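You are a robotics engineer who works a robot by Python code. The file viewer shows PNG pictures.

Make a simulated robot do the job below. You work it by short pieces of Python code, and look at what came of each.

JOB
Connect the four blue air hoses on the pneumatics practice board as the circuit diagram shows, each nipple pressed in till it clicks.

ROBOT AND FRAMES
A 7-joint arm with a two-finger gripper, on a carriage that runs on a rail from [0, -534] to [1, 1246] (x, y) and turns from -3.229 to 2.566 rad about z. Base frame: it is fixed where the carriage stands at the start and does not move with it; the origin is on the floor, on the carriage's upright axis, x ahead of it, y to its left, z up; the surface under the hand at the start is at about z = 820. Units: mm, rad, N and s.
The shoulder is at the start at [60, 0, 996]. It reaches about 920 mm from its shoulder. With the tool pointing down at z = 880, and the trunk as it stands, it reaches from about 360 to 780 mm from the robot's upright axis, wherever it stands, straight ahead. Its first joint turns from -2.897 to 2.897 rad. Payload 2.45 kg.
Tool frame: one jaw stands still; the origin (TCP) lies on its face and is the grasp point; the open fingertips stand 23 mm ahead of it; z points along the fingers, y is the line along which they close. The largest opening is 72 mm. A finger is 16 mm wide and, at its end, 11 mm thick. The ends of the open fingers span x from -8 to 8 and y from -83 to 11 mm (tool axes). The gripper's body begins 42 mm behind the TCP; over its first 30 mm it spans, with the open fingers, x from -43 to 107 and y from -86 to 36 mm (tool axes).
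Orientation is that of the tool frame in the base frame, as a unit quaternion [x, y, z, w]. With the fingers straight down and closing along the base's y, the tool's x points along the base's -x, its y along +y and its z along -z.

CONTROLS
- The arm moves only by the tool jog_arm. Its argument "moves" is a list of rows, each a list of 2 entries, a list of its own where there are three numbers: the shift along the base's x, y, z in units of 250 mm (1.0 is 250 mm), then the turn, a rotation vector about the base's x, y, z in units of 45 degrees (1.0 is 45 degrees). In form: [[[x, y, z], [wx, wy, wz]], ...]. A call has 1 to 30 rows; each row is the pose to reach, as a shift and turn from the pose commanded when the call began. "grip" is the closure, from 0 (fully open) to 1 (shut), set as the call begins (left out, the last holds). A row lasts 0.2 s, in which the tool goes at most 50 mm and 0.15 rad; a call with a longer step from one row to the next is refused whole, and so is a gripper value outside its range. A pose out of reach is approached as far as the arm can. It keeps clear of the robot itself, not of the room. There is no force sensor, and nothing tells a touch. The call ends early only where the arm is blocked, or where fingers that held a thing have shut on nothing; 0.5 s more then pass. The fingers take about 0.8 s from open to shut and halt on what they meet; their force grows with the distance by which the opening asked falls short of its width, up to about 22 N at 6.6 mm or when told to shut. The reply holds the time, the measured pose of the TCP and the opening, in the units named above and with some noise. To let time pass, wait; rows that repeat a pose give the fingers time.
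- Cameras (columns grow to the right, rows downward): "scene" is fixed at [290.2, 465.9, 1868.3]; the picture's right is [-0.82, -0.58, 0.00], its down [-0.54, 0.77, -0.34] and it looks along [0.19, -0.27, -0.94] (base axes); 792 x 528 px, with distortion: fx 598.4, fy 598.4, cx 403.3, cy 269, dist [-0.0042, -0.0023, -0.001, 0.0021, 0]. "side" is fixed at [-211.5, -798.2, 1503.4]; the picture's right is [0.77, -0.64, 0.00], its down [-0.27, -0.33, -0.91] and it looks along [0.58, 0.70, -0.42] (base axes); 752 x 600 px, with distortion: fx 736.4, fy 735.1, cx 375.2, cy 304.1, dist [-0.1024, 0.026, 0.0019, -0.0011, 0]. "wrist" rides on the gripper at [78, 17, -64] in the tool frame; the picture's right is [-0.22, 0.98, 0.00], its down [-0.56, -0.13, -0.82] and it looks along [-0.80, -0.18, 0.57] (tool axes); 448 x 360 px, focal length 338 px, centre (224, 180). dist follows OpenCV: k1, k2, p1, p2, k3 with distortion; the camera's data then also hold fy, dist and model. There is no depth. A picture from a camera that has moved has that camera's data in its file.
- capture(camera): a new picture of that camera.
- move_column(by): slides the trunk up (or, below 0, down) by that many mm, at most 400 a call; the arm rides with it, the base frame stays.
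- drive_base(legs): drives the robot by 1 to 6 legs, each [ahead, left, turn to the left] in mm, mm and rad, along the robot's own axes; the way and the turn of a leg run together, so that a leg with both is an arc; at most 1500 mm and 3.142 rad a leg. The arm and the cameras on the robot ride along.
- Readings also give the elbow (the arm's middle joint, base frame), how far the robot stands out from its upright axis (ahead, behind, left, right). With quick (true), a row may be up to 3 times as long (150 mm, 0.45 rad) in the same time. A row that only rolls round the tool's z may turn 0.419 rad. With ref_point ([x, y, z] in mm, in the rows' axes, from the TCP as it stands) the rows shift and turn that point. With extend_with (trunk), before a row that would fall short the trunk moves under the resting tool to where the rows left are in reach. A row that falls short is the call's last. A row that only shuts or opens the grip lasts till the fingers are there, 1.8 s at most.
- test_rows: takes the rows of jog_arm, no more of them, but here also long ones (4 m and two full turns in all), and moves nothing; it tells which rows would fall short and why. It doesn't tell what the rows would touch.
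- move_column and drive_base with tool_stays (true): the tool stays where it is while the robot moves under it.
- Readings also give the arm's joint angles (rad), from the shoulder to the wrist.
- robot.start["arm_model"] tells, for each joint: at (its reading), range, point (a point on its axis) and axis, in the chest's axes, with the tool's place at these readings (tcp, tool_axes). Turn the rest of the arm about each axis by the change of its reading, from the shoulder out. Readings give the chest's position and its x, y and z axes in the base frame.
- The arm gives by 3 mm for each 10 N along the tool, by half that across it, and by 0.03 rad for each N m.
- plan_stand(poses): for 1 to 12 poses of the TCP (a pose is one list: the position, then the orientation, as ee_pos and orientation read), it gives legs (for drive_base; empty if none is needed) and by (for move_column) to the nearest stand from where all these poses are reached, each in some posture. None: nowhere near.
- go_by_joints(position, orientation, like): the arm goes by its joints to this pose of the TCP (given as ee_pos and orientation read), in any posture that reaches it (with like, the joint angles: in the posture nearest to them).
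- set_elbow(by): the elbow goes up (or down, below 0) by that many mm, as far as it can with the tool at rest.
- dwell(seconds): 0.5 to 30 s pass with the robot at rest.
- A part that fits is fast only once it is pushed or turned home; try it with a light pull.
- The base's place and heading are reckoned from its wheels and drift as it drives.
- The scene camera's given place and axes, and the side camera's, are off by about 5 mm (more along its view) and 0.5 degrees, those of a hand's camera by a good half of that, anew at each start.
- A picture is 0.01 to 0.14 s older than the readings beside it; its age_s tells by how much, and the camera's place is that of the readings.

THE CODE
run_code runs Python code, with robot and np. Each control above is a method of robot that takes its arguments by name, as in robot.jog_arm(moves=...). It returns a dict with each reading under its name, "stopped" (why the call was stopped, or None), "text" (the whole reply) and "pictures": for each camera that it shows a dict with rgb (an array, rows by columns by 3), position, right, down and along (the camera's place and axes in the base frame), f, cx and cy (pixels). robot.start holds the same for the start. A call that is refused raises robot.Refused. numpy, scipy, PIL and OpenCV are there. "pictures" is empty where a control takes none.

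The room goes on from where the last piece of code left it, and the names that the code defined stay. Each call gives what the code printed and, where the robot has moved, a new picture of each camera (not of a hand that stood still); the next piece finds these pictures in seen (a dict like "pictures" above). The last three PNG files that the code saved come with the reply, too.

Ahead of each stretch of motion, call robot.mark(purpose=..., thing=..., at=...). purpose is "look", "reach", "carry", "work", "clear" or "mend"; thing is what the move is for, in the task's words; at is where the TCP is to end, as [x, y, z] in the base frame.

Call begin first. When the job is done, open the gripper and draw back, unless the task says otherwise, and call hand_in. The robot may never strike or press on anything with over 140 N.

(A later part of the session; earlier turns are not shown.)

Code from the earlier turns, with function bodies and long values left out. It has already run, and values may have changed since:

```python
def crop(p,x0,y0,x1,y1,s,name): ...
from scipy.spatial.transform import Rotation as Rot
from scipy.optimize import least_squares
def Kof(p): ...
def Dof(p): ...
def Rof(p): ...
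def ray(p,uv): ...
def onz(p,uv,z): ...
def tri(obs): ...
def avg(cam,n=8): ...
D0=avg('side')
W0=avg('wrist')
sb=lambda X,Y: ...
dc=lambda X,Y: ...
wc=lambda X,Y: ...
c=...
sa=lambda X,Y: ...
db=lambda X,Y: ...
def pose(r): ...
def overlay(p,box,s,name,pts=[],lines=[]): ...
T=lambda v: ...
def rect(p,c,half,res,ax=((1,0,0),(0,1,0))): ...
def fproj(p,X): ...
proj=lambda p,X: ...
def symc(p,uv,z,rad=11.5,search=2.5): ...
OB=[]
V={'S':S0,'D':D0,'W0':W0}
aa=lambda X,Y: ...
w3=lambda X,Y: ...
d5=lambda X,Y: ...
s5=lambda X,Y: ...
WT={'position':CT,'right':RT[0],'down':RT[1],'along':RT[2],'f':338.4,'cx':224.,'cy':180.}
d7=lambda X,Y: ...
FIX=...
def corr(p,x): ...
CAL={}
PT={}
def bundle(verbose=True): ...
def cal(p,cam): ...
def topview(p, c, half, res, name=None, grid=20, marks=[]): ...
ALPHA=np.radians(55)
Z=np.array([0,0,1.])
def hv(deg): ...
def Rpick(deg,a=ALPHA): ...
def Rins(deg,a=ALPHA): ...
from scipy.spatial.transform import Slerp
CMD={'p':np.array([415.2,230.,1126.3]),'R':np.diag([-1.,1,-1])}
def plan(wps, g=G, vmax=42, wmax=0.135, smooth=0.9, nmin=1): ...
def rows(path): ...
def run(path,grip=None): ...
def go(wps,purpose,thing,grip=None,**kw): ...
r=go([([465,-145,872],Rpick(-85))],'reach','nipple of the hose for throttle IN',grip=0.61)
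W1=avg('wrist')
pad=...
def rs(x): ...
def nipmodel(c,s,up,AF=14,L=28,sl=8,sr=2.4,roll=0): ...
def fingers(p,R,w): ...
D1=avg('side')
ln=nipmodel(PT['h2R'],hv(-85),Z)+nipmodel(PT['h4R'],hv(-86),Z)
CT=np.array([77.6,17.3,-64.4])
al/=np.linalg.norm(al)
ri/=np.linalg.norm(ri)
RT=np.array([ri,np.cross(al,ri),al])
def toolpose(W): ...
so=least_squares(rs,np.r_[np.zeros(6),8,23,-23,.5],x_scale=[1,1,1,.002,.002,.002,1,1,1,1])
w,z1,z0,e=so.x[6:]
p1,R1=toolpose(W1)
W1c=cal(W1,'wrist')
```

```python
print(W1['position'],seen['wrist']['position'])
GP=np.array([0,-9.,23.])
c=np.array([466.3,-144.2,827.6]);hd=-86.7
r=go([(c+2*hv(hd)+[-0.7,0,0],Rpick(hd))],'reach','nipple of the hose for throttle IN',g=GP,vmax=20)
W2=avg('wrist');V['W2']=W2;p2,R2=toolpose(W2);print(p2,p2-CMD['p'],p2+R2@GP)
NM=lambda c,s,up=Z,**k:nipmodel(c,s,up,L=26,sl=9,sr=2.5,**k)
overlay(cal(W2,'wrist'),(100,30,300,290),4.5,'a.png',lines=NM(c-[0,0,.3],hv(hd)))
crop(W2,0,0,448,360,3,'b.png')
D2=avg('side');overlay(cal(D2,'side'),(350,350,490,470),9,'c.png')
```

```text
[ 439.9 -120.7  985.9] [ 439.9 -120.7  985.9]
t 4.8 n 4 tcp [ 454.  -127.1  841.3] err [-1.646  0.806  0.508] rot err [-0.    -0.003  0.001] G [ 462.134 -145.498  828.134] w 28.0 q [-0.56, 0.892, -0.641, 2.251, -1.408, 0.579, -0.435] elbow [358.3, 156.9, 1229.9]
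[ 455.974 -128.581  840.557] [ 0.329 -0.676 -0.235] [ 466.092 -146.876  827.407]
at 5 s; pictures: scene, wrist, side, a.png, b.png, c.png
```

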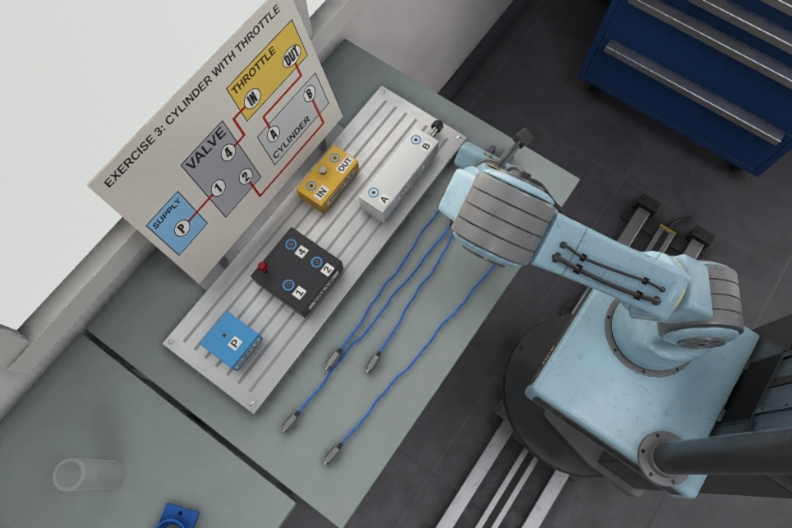

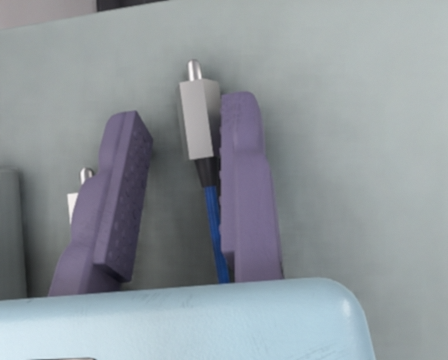

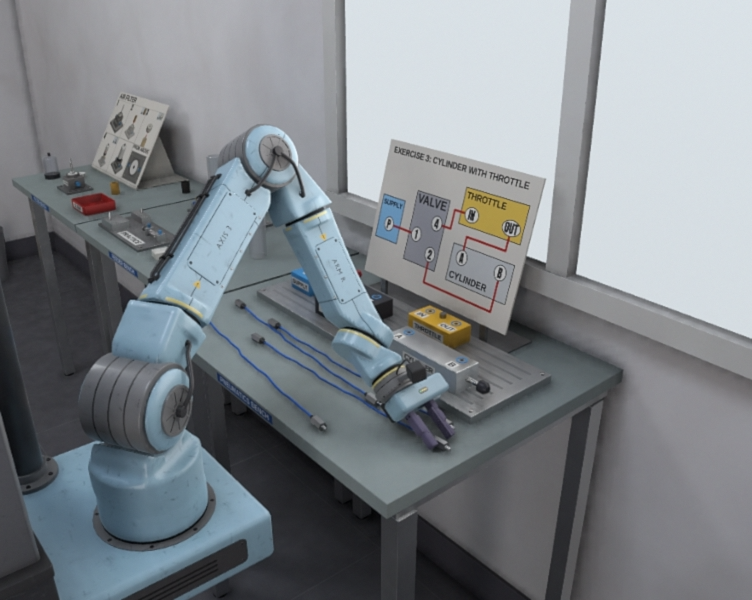

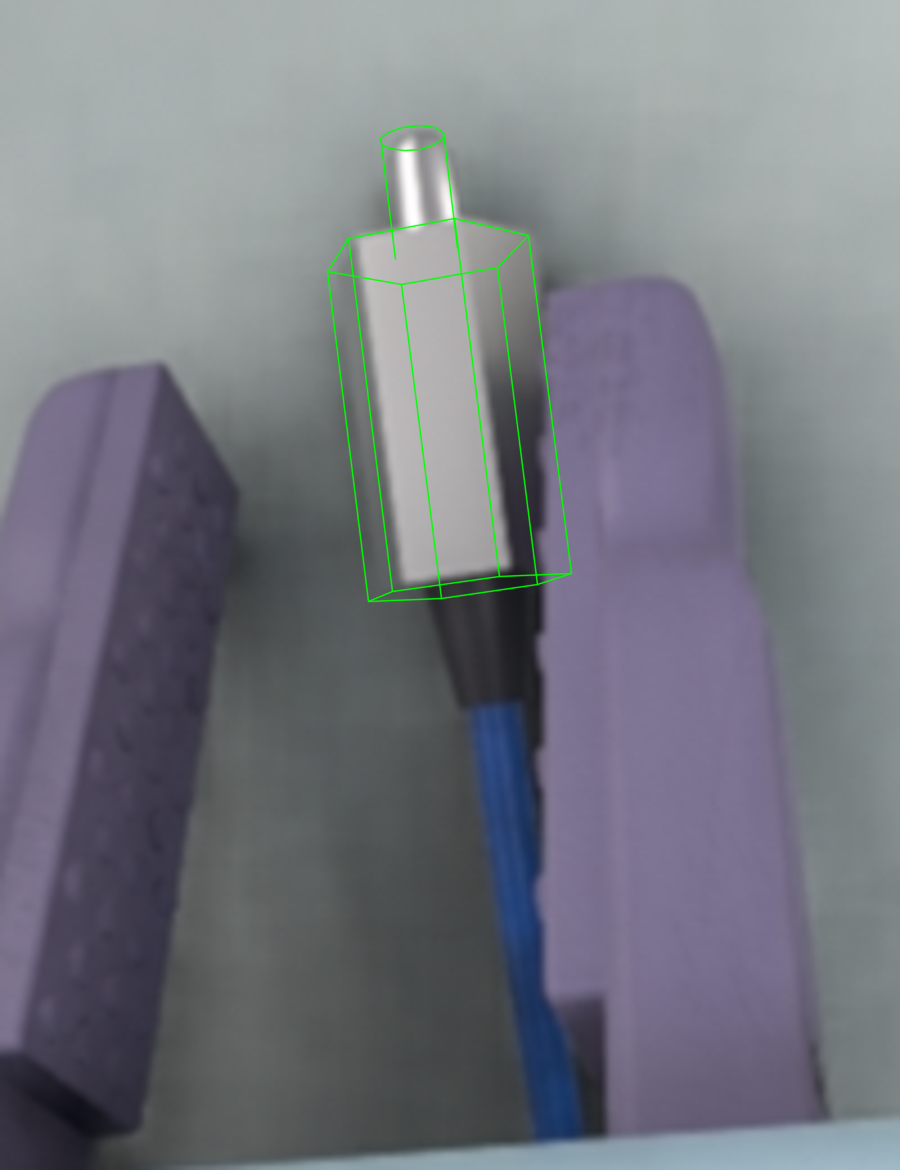

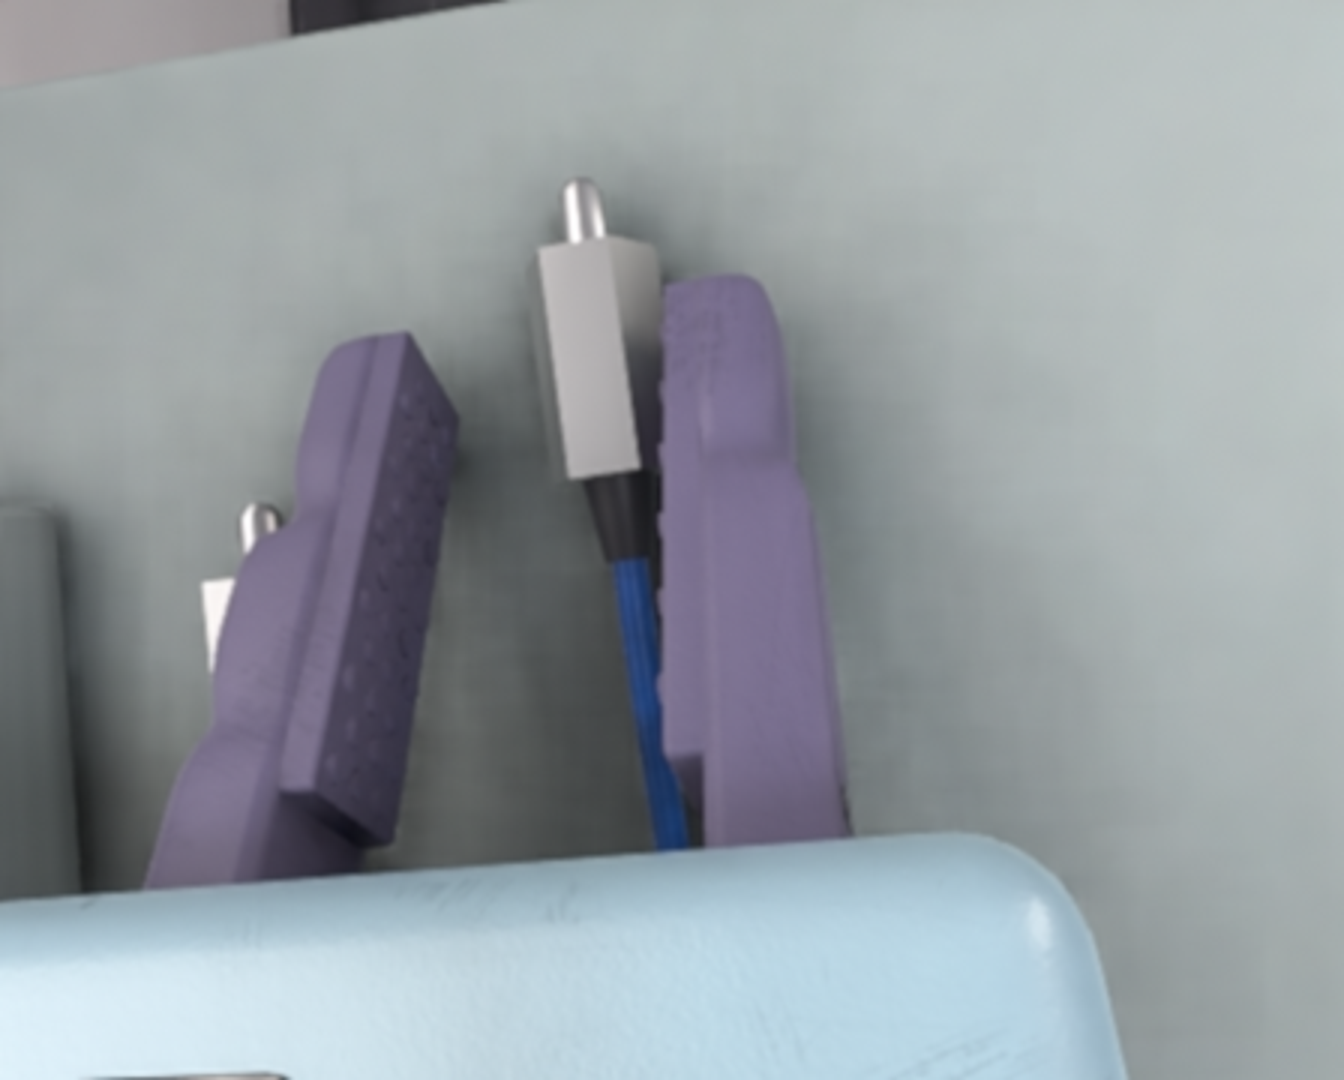

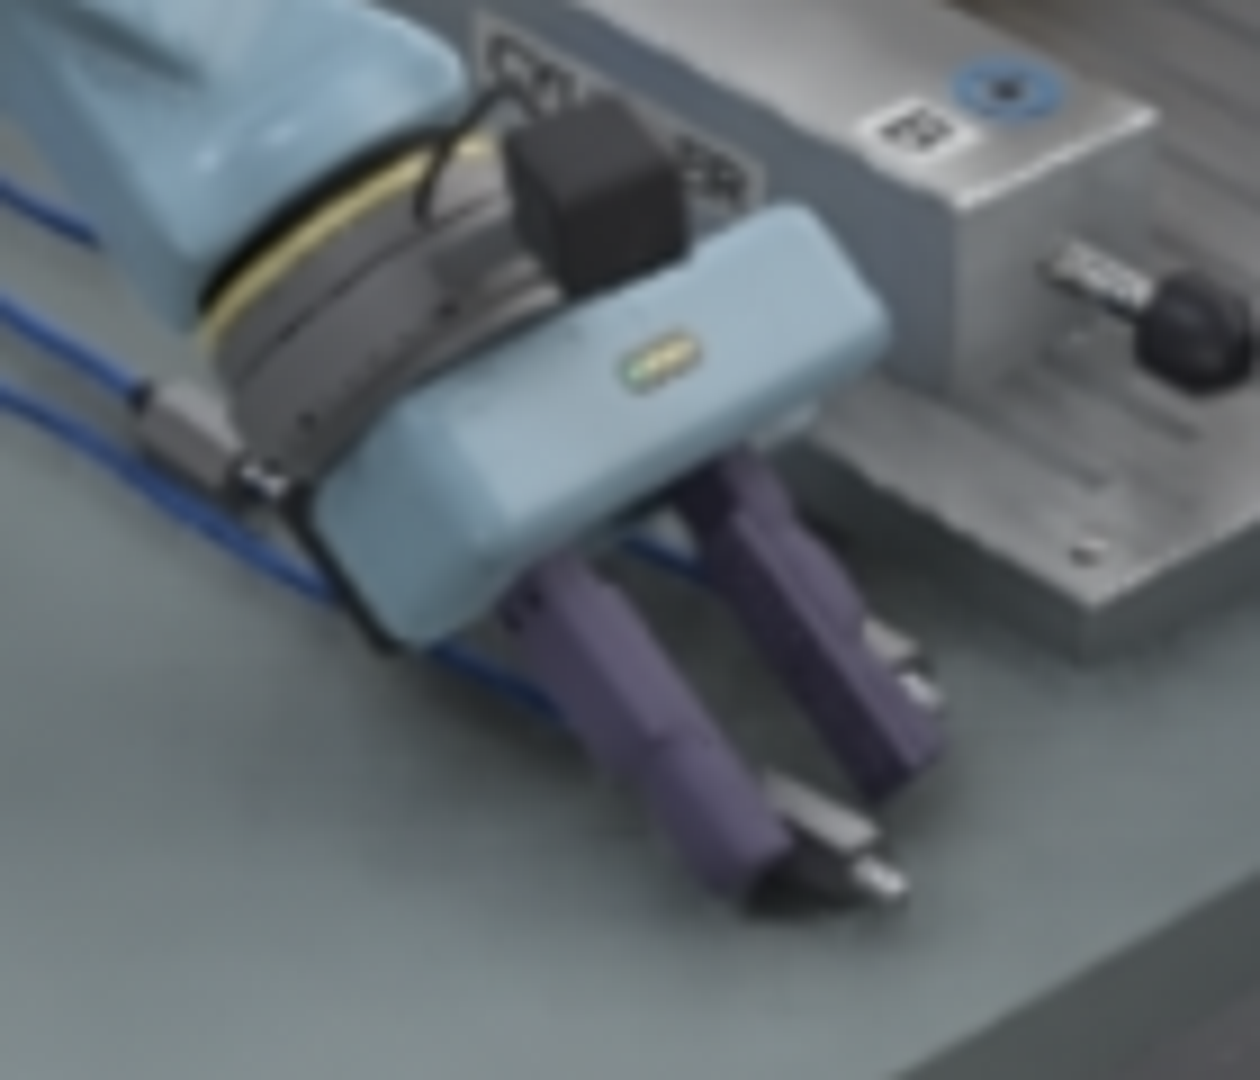

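```python
def grip(v,purpose,thing):
    robot.mark(purpose=purpose,thing=thing,at=[round(float(x),1) for x in CMD['p']])
    return run([(CMD['p'],CMD['R'])],v)
r=grip(1,'reach','nipple of the hose for throttle IN')
W3=avg('wrist');p3,R3=toolpose(W3);print(p3,p3-CMD['p'],p3+R3@GP)
ST=np.array([np.cos(ALPHA),0,np.sin(ALPHA)]);UT=np.array([np.sin(ALPHA),0,-np.cos(ALPHA)])
def intool(W):
    q=corr(WT,CAL['wrist']);q['rgb']=W['rgb'];q['rgbf']=W['rgbf'];return q
overlay(intool(W3),(130,30,290,230),6,'a.png',lines=NM(np.array([0,-7.5,23])-2.7*ST,ST,UT))
crop(W3,130,30,290,230,6,'b.png')
```

```text
t 5.3 n 1 tcp [ 454.  -127.1  841.2] err [-1.646  0.806  0.408] rot err [-0.    -0.003  0.001] G [ 462.134 -145.498  828.034] w 14.8 q [-0.56, 0.892, -0.642, 2.251, -1.408, 0.579, -0.435] elbow [358.3, 156.9, 1229.9]
[ 455.962 -128.676  840.455] [ 0.316 -0.771 -0.337] [ 466.075 -146.972  827.302]
at 5 s; pictures: scene, wrist, side, a.png, b.png
```

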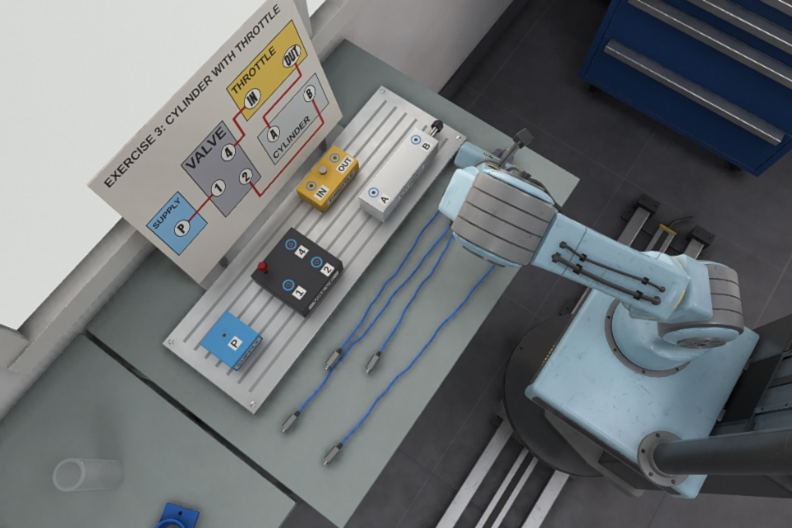

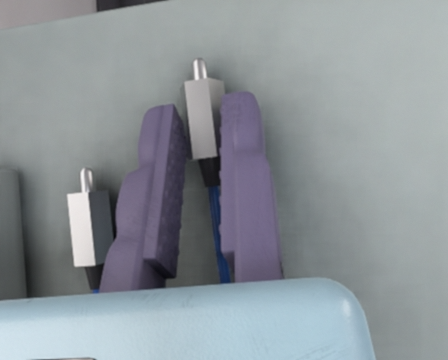

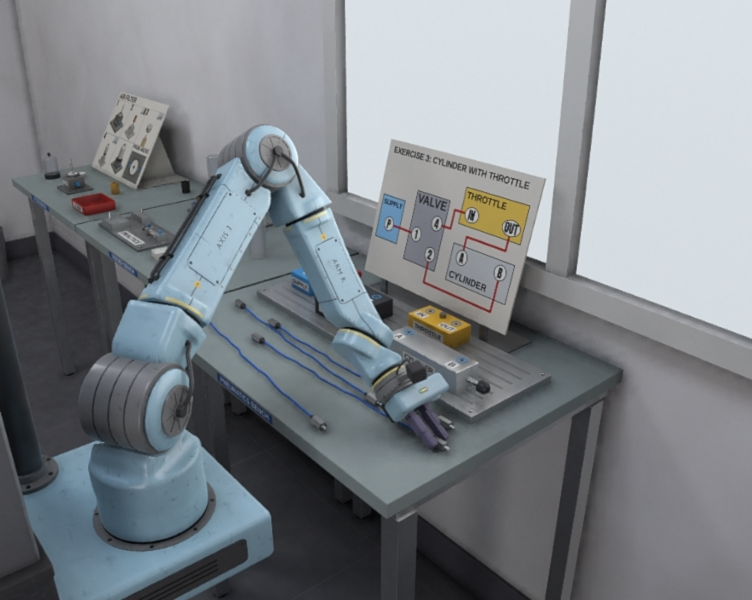

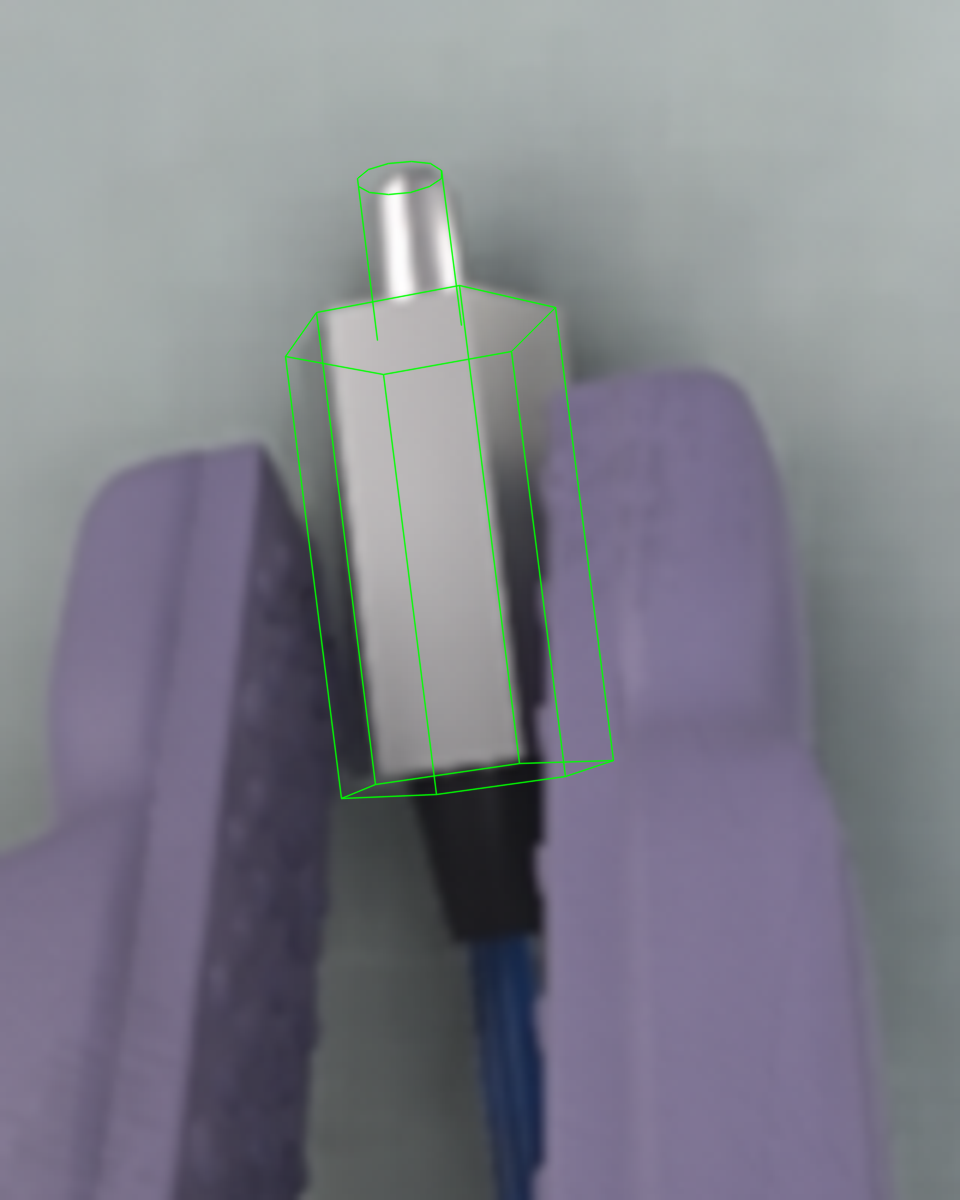

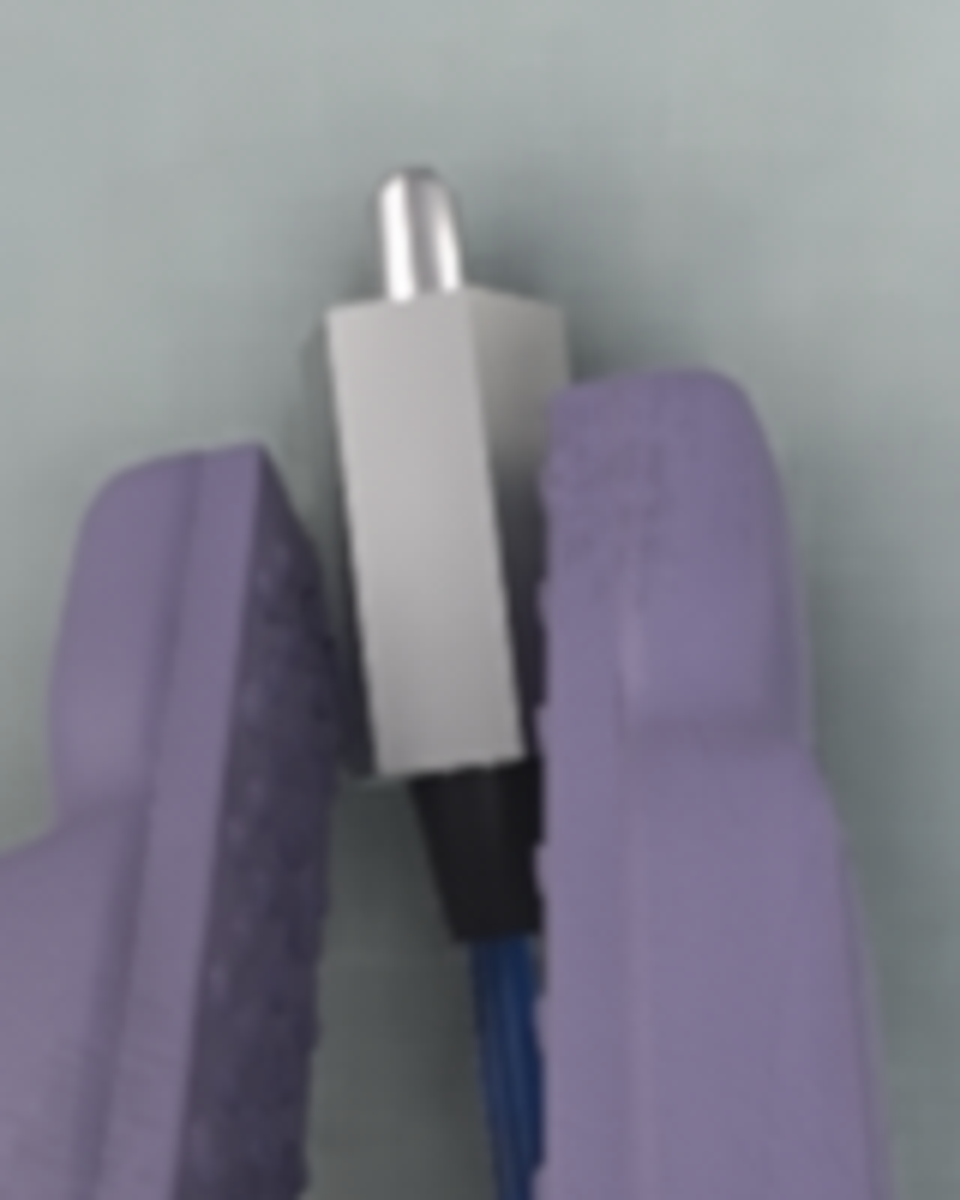

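```python
def mixR(Ra,Rb,t): return Slerp([0,1],Rot.from_matrix([Ra,Rb]))(t).as_matrix()
TIP=np.array([0,-6.9,23])+19.5*ST
Ra=CMD['R'];Rb=Rins(0)
st=CMD['p']+Ra@TIP
r=go([(st+[0,12,55],Ra),([510,0,1000],mixR(Ra,Rb,.55)),([670,130,970],mixR(Ra,Rb,.95)),(PT['IN']+[0,0,30],Rb)],'carry','hose nipple to throttle IN',g=TIP)
W4=avg('wrist');V['W4']=W4;p4,R4=toolpose(W4);print(p4,p4-CMD['p'],p4+R4@TIP)
circ=lambda c,r:[np.array(c)+r*hv(a) for a in range(0,361,15)]
overlay(cal(W4,'wrist'),(0,0,448,360),3,'a.png',lines=[circ(PT[k],9.5) for k in('IN','OUT')],pts=[p4+R4@TIP])
D4=avg('side');overlay(cal(D4,'side'),(220,220,500,420),5,'b.png')
```

```text
t 9.6 n 19 tcp [704.6 148.7 941. ] err [ 0.529 -0.045  0.422] rot err [-0.001 -0.007 -0.003] G [717.901 141.642 922.258] w 14.8 q [-0.466, 0.733, -0.304, 1.593, 0.052, 0.283, 0.119] elbow [332.7, 125.5, 1273.9]
[704.537 149.806 940.554] [ 0.466  1.061 -0.024] [717.868 142.823 902.277]
at 10 s; pictures: scene, wrist, side, a.png, b.png
```

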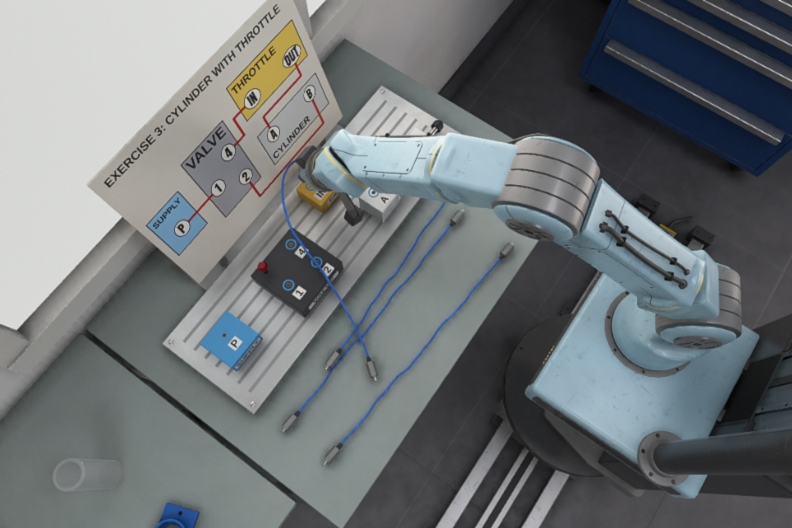

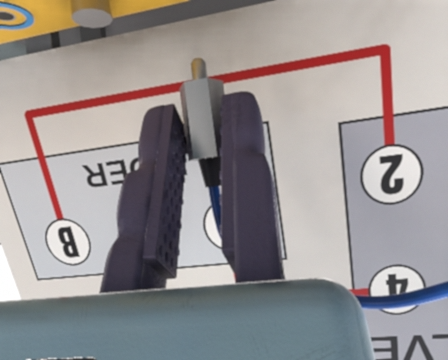

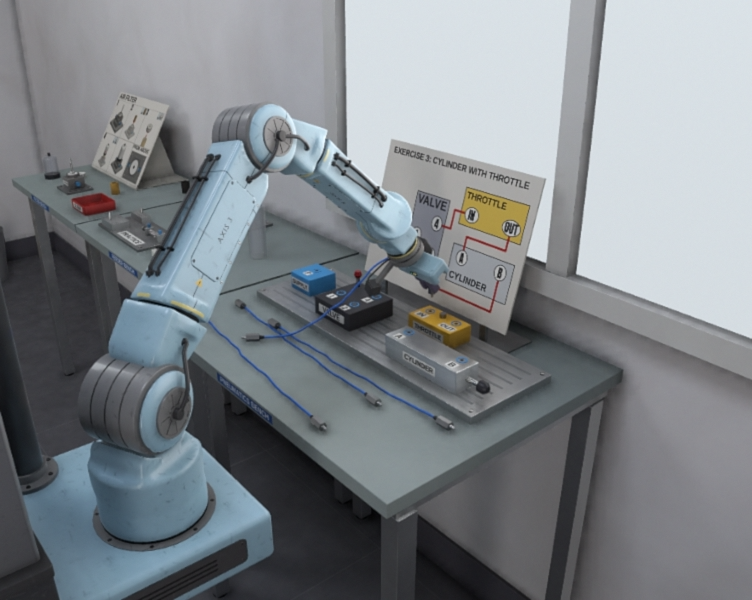

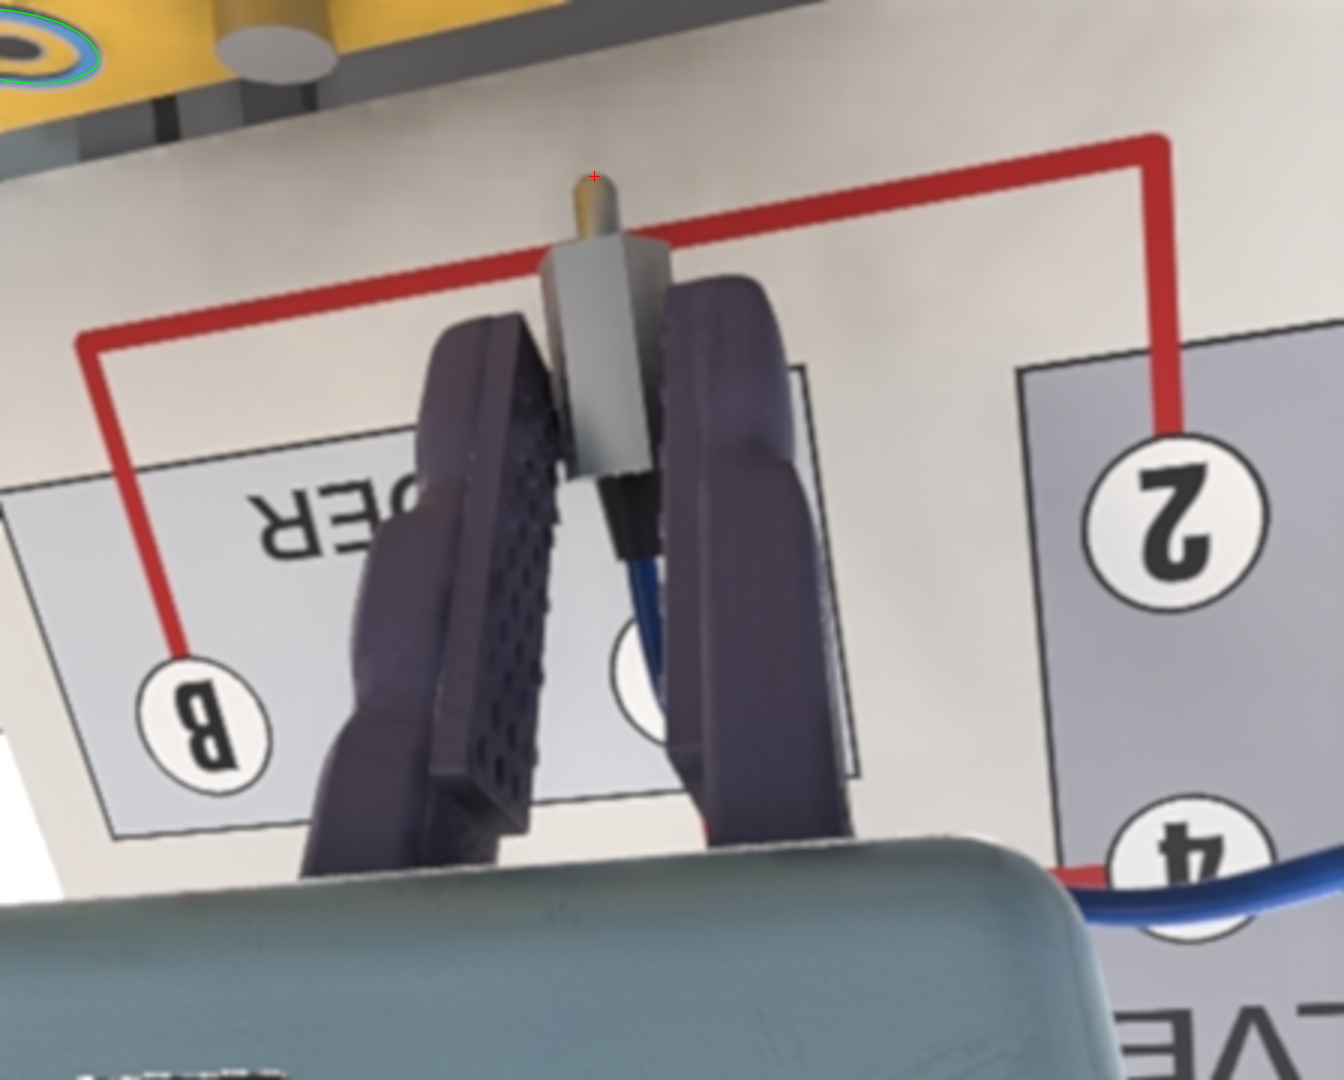

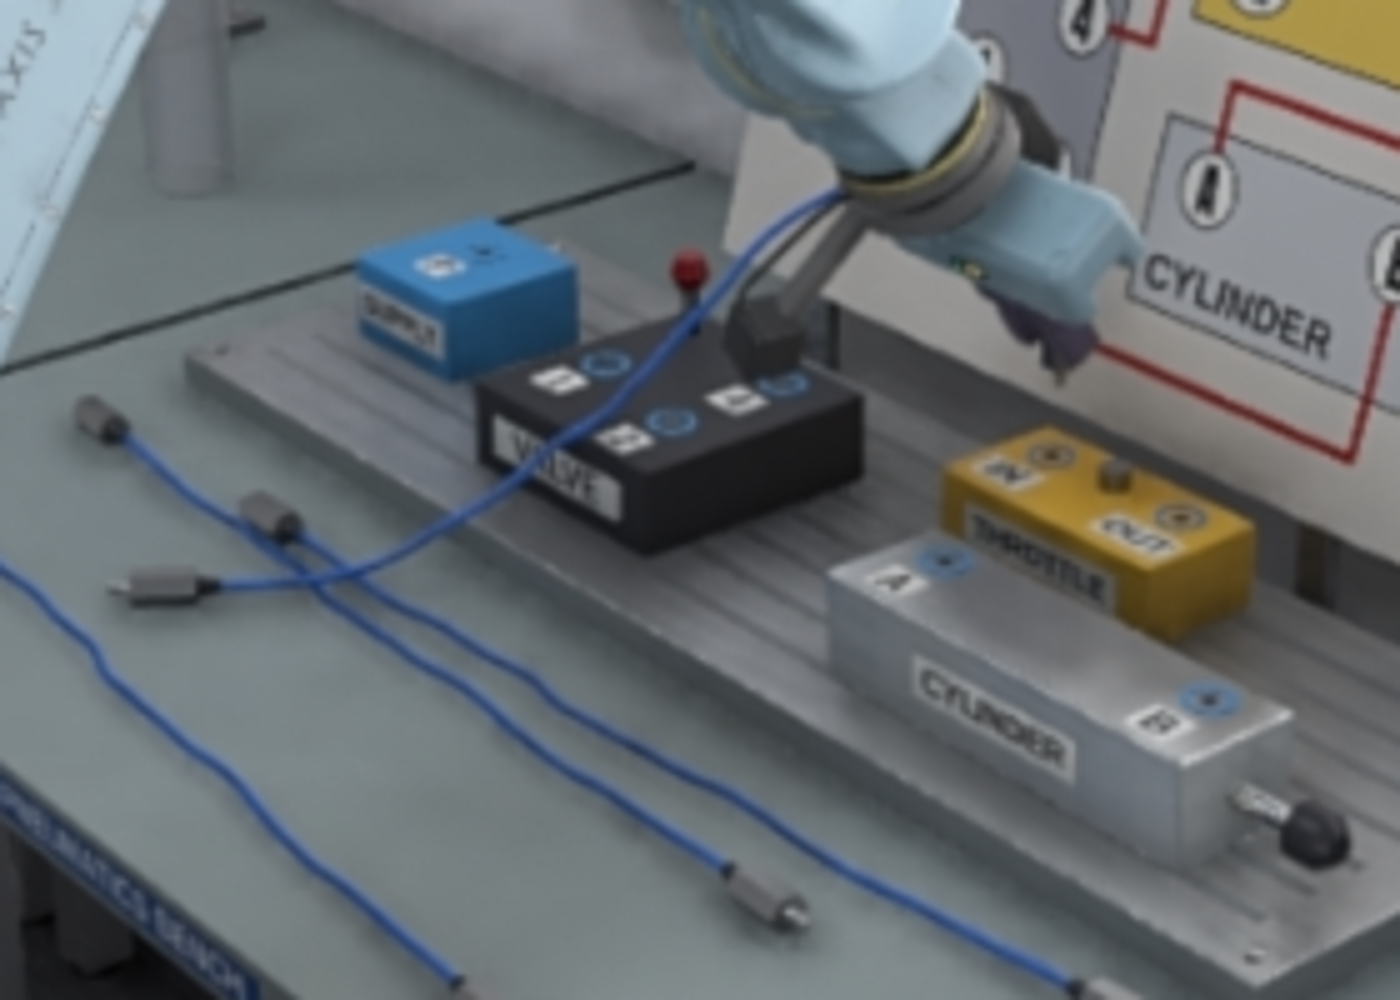

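```python
for k,u in {'k1':(1155,147),'k2':(86,343),'c2':(1176,522),'cB':(204,725)}.items(): OB.append(('W4',k,np.array(w3(*u))+.15,0.7))
r=go([(PT['IN']+[0,0,6],Rb)],'carry','hose nipple to throttle IN',g=TIP,vmax=15)
W5=avg('wrist');V['W5']=W5;p5,R5=toolpose(W5);print(p5,p5-CMD['p'],p5+R5@TIP,R5@ST)
overlay(cal(W5,'wrist'),(0,0,300,200),5,'a.png',lines=[circ(PT[k],9.5) for k in('IN','OUT')],pts=[p5+R5@TIP])
crop(W5,130,0,290,200,6,'b.png')
D5=avg('side');overlay(cal(D5,'side'),(400,270,480,340),14,'c.png',pts=[p5+R5@TIP,PT['IN']])
```

```text
t 10.4 n 2 tcp [704.6 149.4 915.9] err [ 0.529  0.655 -0.678] rot err [-0.002 -0.007 -0.001] G [717.914 142.356 897.162] w 14.8 q [-0.457, 0.766, -0.291, 1.614, 0.072, 0.222, 0.134] elbow [341.1, 125.0, 1263.9]
[703.499 148.429 917.954] [-0.572 -0.315  1.376] [716.781 141.43  879.663] [ 0.003 -0.002 -1.   ]
at 10 s; pictures: scene, wrist, side, a.png, b.png, c.png
```

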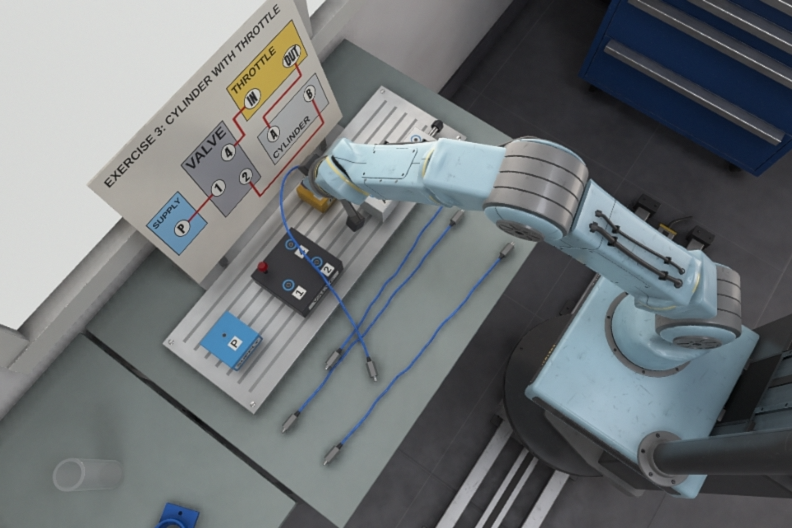

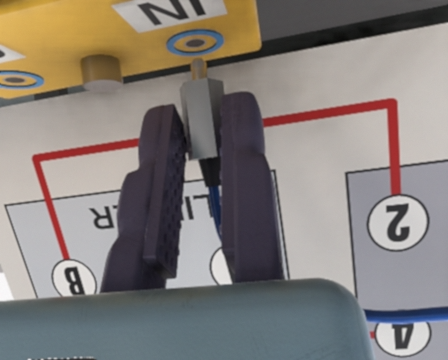

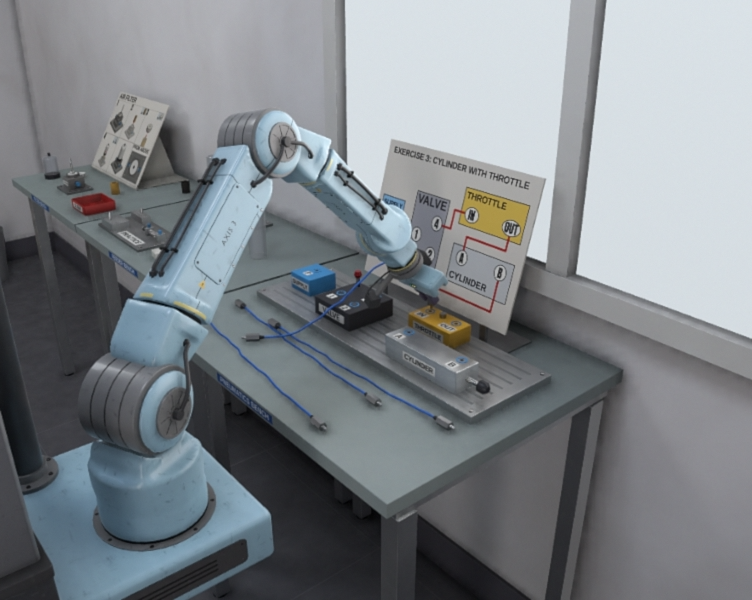

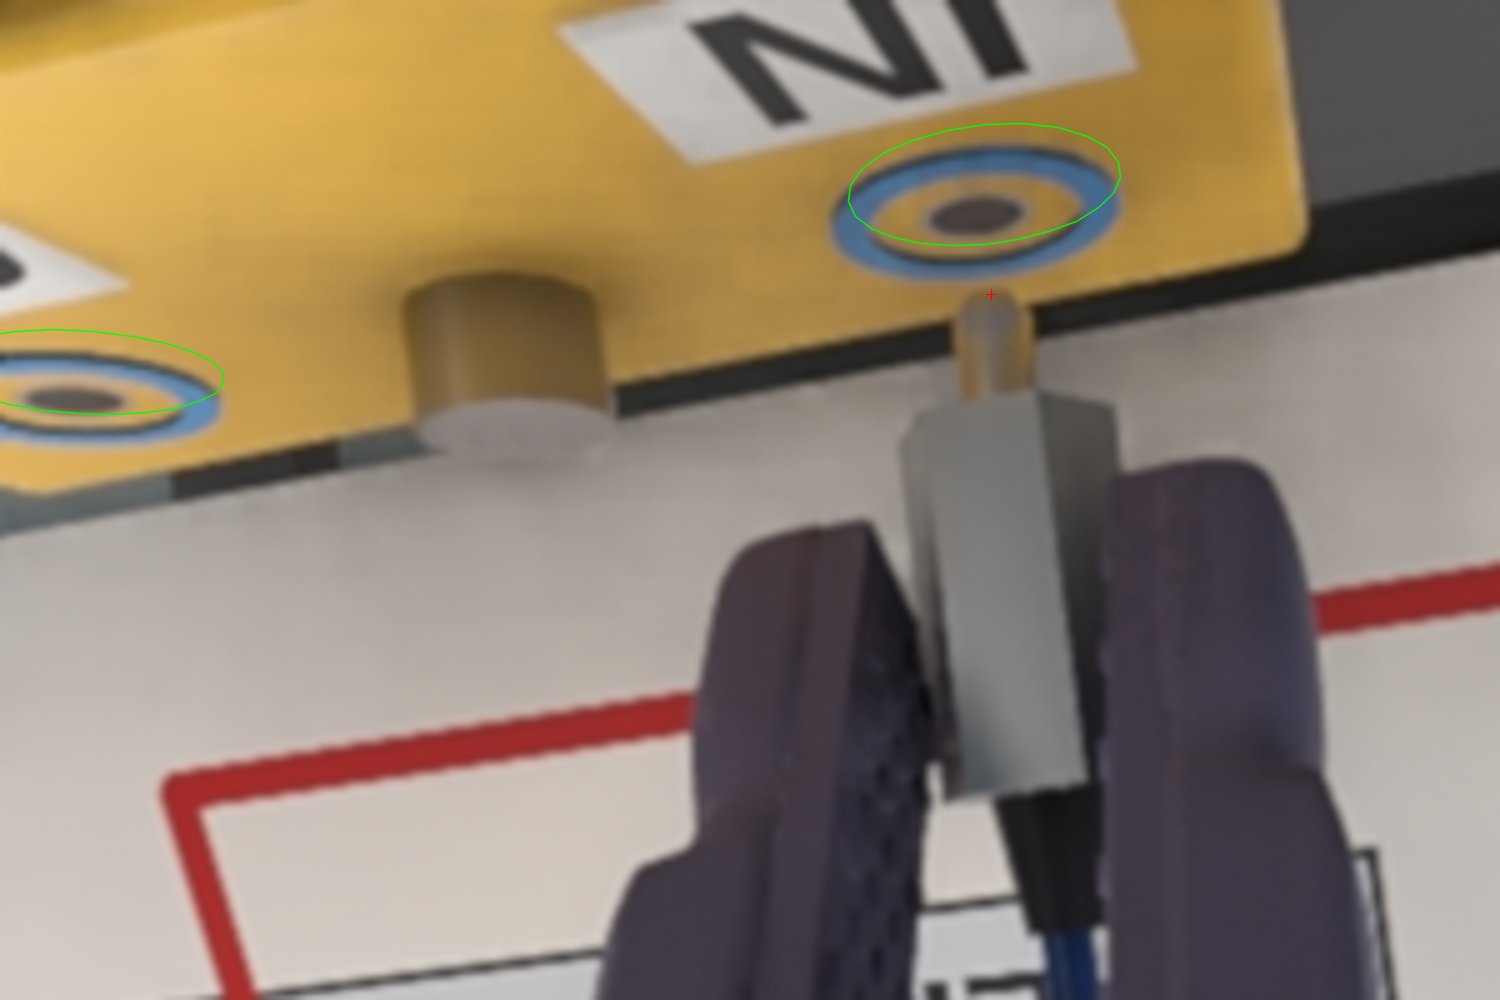

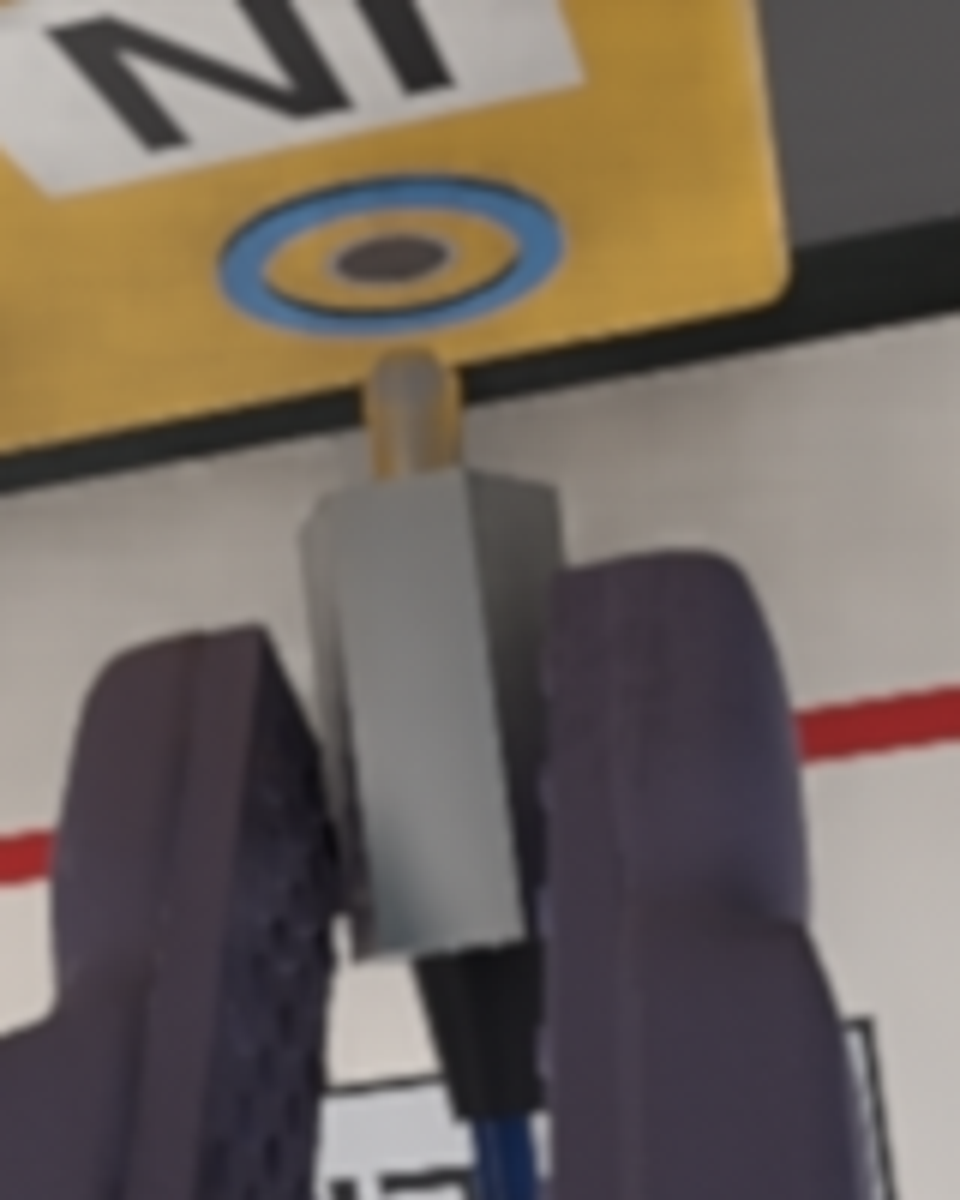

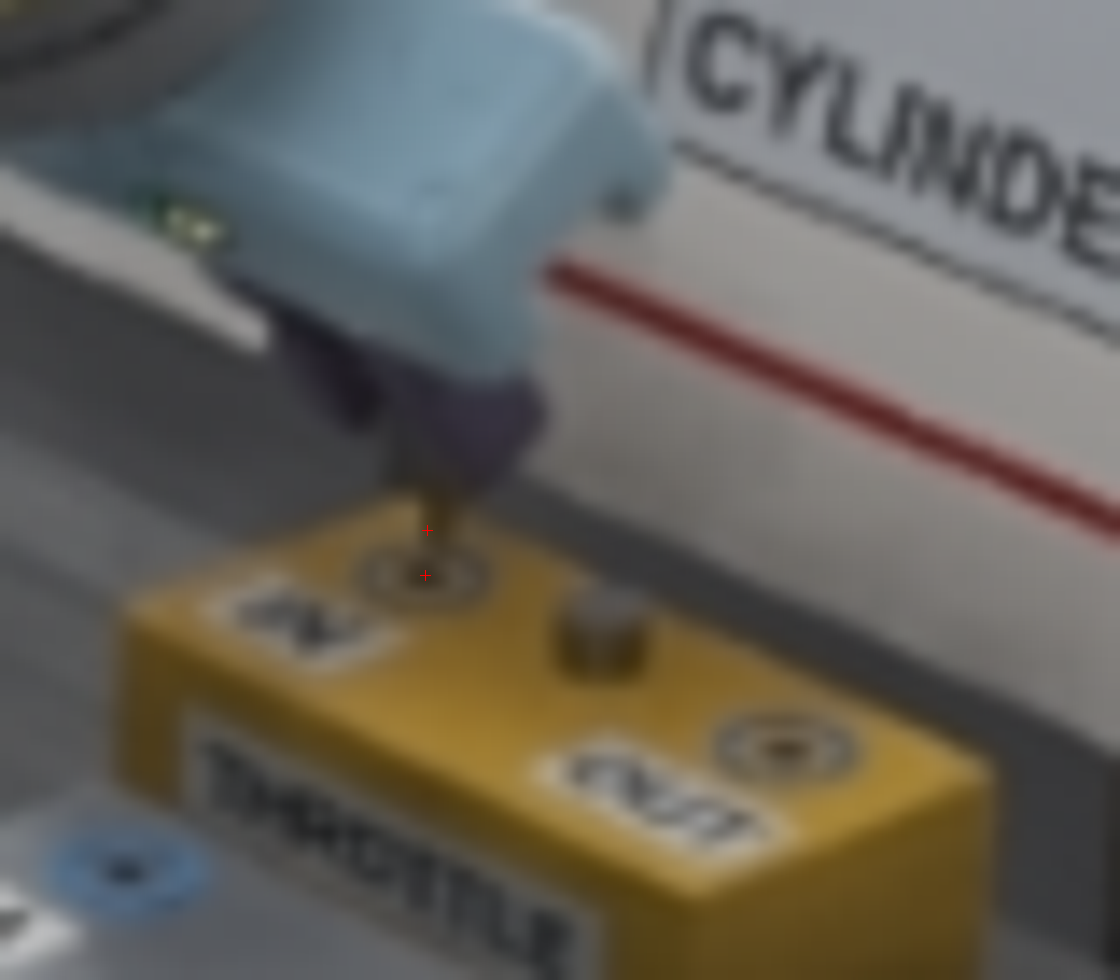

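```python
from scipy.ndimage import map_coordinates, gaussian_filter
def edgefit(img,model,x0,prior,rng=(4,2.5,1.5,1.2),xs=None,thr=3.0):
    # model(x)-> (N,2) points, (N,2) neighbour points along the edge
    I=[gaussian_filter(img[...,k],0.4) for k in range(3)]; x=np.array(x0,float)
    for rg in rng:
        q,q2=model(x); t=q2-q; t/=np.linalg.norm(t,axis=1)[:,None]; n=np.c_[-t[:,1],t[:,0]]
        s=np.arange(-rg-.3,rg+.31,0.1); P=q[:,None,:]+s[None,:,None]*n[:,None,:]-0.5
        pr=np.stack([map_coordinates(i,[P[...,1],P[...,0]],order=3,mode='nearest') for i in I],-1)
        g=np.linalg.norm(pr[:,6:]-pr[:,:-6],axis=2)/0.6; ss=s[3:-3]; k=g.argmax(1); gm=g.max(1)
        ok=(k>0)&(k<len(ss)-1)&(gm>thr)&(q[:,0]>1)&(q[:,1]>1)&(q[:,0]<img.shape[1]-1)&(q[:,1]<img.shape[0]-1)
        tg=q+ss[k][:,None]*n; w=np.minimum(gm/15,1)*ok
        f=lambda x:np.r_[w*((model(x)[0]-tg)*n).sum(1)/0.4,prior(x)]
        so=least_squares(f,x,loss='soft_l1',x_scale=xs if xs is not None else 1.0); x=so.x
    e=((model(x)[0]-tg)*n).sum(1)[ok]
    return x,np.sqrt(np.diag(np.linalg.pinv(so.jac.T@so.jac))),np.sqrt(np.mean(e**2)),tg[ok]
YT=np.array([0,1.,0]);BT=np.c_[ST,YT,UT]   # nipple axes in the tool: stem, side, toward camera
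def nip_pose(x): return np.array([0,0,23.])+BT@x[:3], BT@Rot.from_rotvec(x[3:6]).as_matrix()
def nip_edges(x,AF,L):
    c,B=nip_pose(x); r=AF/np.sqrt(3); v=lambda a,t:np.array([t,r*np.cos(np.radians(a)),r*np.sin(np.radians(a))])
    E=[(v(60,L/2),v(60,-L/2),14),(v(120,L/2),v(120,-L/2),14),(v(60,L/2),v(120,L/2),8),(v(60,-L/2),v(120,-L/2),8),(v(0,L/2),v(60,L/2),6),(v(120,L/2),v(180,L/2),4),(v(0,L/2),v(0,L/2-4),6),(v(180,L/2),v(180,L/2-8),8)]
    E+=[(np.array([L/2+2,s*2.45,-s*.5]),np.array([L/2+6.5,s*2.45,-s*.5]),5) for s in(1,-1)]
    A=np.concatenate([a+(b-a)*np.linspace(.15,.85,n)[:,None] for a,b,n in E]);D=np.concatenate([np.tile((b-a)*.01,(n,1)) for a,b,n in E])
    return c+A@B.T,c+(A+D)@B.T
def fitnip(W,x0=(-2.6,-7,0,0,0,0),AF=14,L=26,name=None):
    q=intool(W)
    m=lambda x:tuple(proj(q,a) for a in nip_edges(x,AF,L))
    x,sd,e,tg=edgefit(W['rgbf'],m,x0,lambda x:(x-x0)/np.array([3,2,3,.3,.06,.05]),xs=[1,1,1,.02,.02,.02])
    c,B=nip_pose(x); print('nipple',x,'sd',sd,'rms',round(e,2),len(tg))
    if name:
        overlay(q,(150,20,270,200),6,name,lines=nipmodel(c,B[:,0],B[:,2],AF=AF,L=L,sl=9,sr=2.5))
    return c+B[:,0]*(L/2+9),B[:,0],x
for Wx,y0 in((W2,-9),(W3,-7),(W4,-7),(W5,-7)): t,a,x=fitnip(Wx,(-2.6,y0,0,0,0,0),name='a.png'); print(BT.T@(t-[0,0,23]))
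def camat(W,p,R):
    q=intool(W); q['position']=p+R@q['position']
    for k in('right','down','along'): q[k]=R@q[k]
    return q
for R_ in (Rb,R5):
    q=camat(W5,CMD['p'],R_)
    f=lambda d:(proj(q,[PT['IN']+d,PT['OUT']+d])-np.array([[976/5,215/5],[73/5,400/5]])-.1).ravel()
    so=least_squares(f,np.zeros(3));print('port offset',so.x,so.fun,'tip',CMD['p']+R_@t,'port',PT['IN']+so.x)
topview(q,PT['IN']+so.x,15,0.04,'b.png',grid=5)
d=np.abs(D5['rgbf']-D0['rgbf']).sum(2); print(np.arange(426,437)+.5);print(d[304:313,426:437].round(0))
print(D0['rgbf'].sum(2)[309:313,426:437].round(0))
```

```text
nipple [-2.363 -8.905 -1.389  0.002  0.019 -0.023] sd [0.176 0.131 0.482 0.009 0.016 0.006] rms 0.31 71
[19.627 -9.415 -1.81 ]
nipple [-2.6   -7.215 -0.662  0.01   0.021 -0.002] sd [0.177 0.122 0.488 0.009 0.017 0.006] rms 0.35 72
[19.396 -7.262 -1.116]
nipple [-2.26  -7.269 -1.229  0.026 -0.026 -0.   ] sd [0.17  0.12  0.464 0.009 0.016 0.006] rms 0.37 75
[19.733 -7.286 -0.667]
nipple [-2.463 -7.251 -1.203  0.026 -0.003 -0.003] sd [0.177 0.13  0.493 0.008 0.016 0.006] rms 0.4 77
[19.536 -7.324 -1.133]
port offset [-0.129 -0.269  0.525] [ 0.001  0.004 -0.001 -0.004] tip [718.396 141.42  878.201] port [717.135 141.575 872.762]
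port offset [-0.187 -0.341  0.688] [ 0.027  0.131 -0.03  -0.145] tip [718.485 141.32  878.254] port [717.076 141.504 872.926]
[426.5 427.5 428.5 429.5 430.5 431.5 432.5 433.5 434.5 435.5 436.5]
[[  5.  19.  39.  54.  49.  41.  37.  44.  39.  18.   8.]
 [ 12.  20.  36.  89. 115.  84.  44.  27.  11.   7.   7.]
 [ 55.  86.  96. 111. 197. 193. 108.  31.  13.   8.  10.]
 [119. 124. 115. 118. 211. 239. 191. 109.  73.  42.  19.]
 [136. 131. 121. 122. 180. 212. 192. 158. 150. 118.  74.]
 [130. 126. 127. 124. 134. 146. 143. 142. 152. 146. 127.]
 [127. 138. 125.  91.  82. 110. 136. 137. 139. 146. 131.]
 [130. 141. 122.  83.  68.  94. 136. 144. 132. 138. 127.]
 [132. 131. 130. 125. 124. 128. 131. 126. 126. 131. 122.]]
[[370. 355. 348. 342. 326. 325. 334. 347. 374. 378. 362.]
 [352. 379. 345. 267. 240. 299. 358. 344. 341. 376. 369.]
 [357. 389. 341. 247. 212. 271. 365. 370. 338. 371. 367.]
 [358. 355. 356. 348. 343. 347. 352. 335. 340. 369. 362.]]
at 10 s; pictures: a.png, b.png
```

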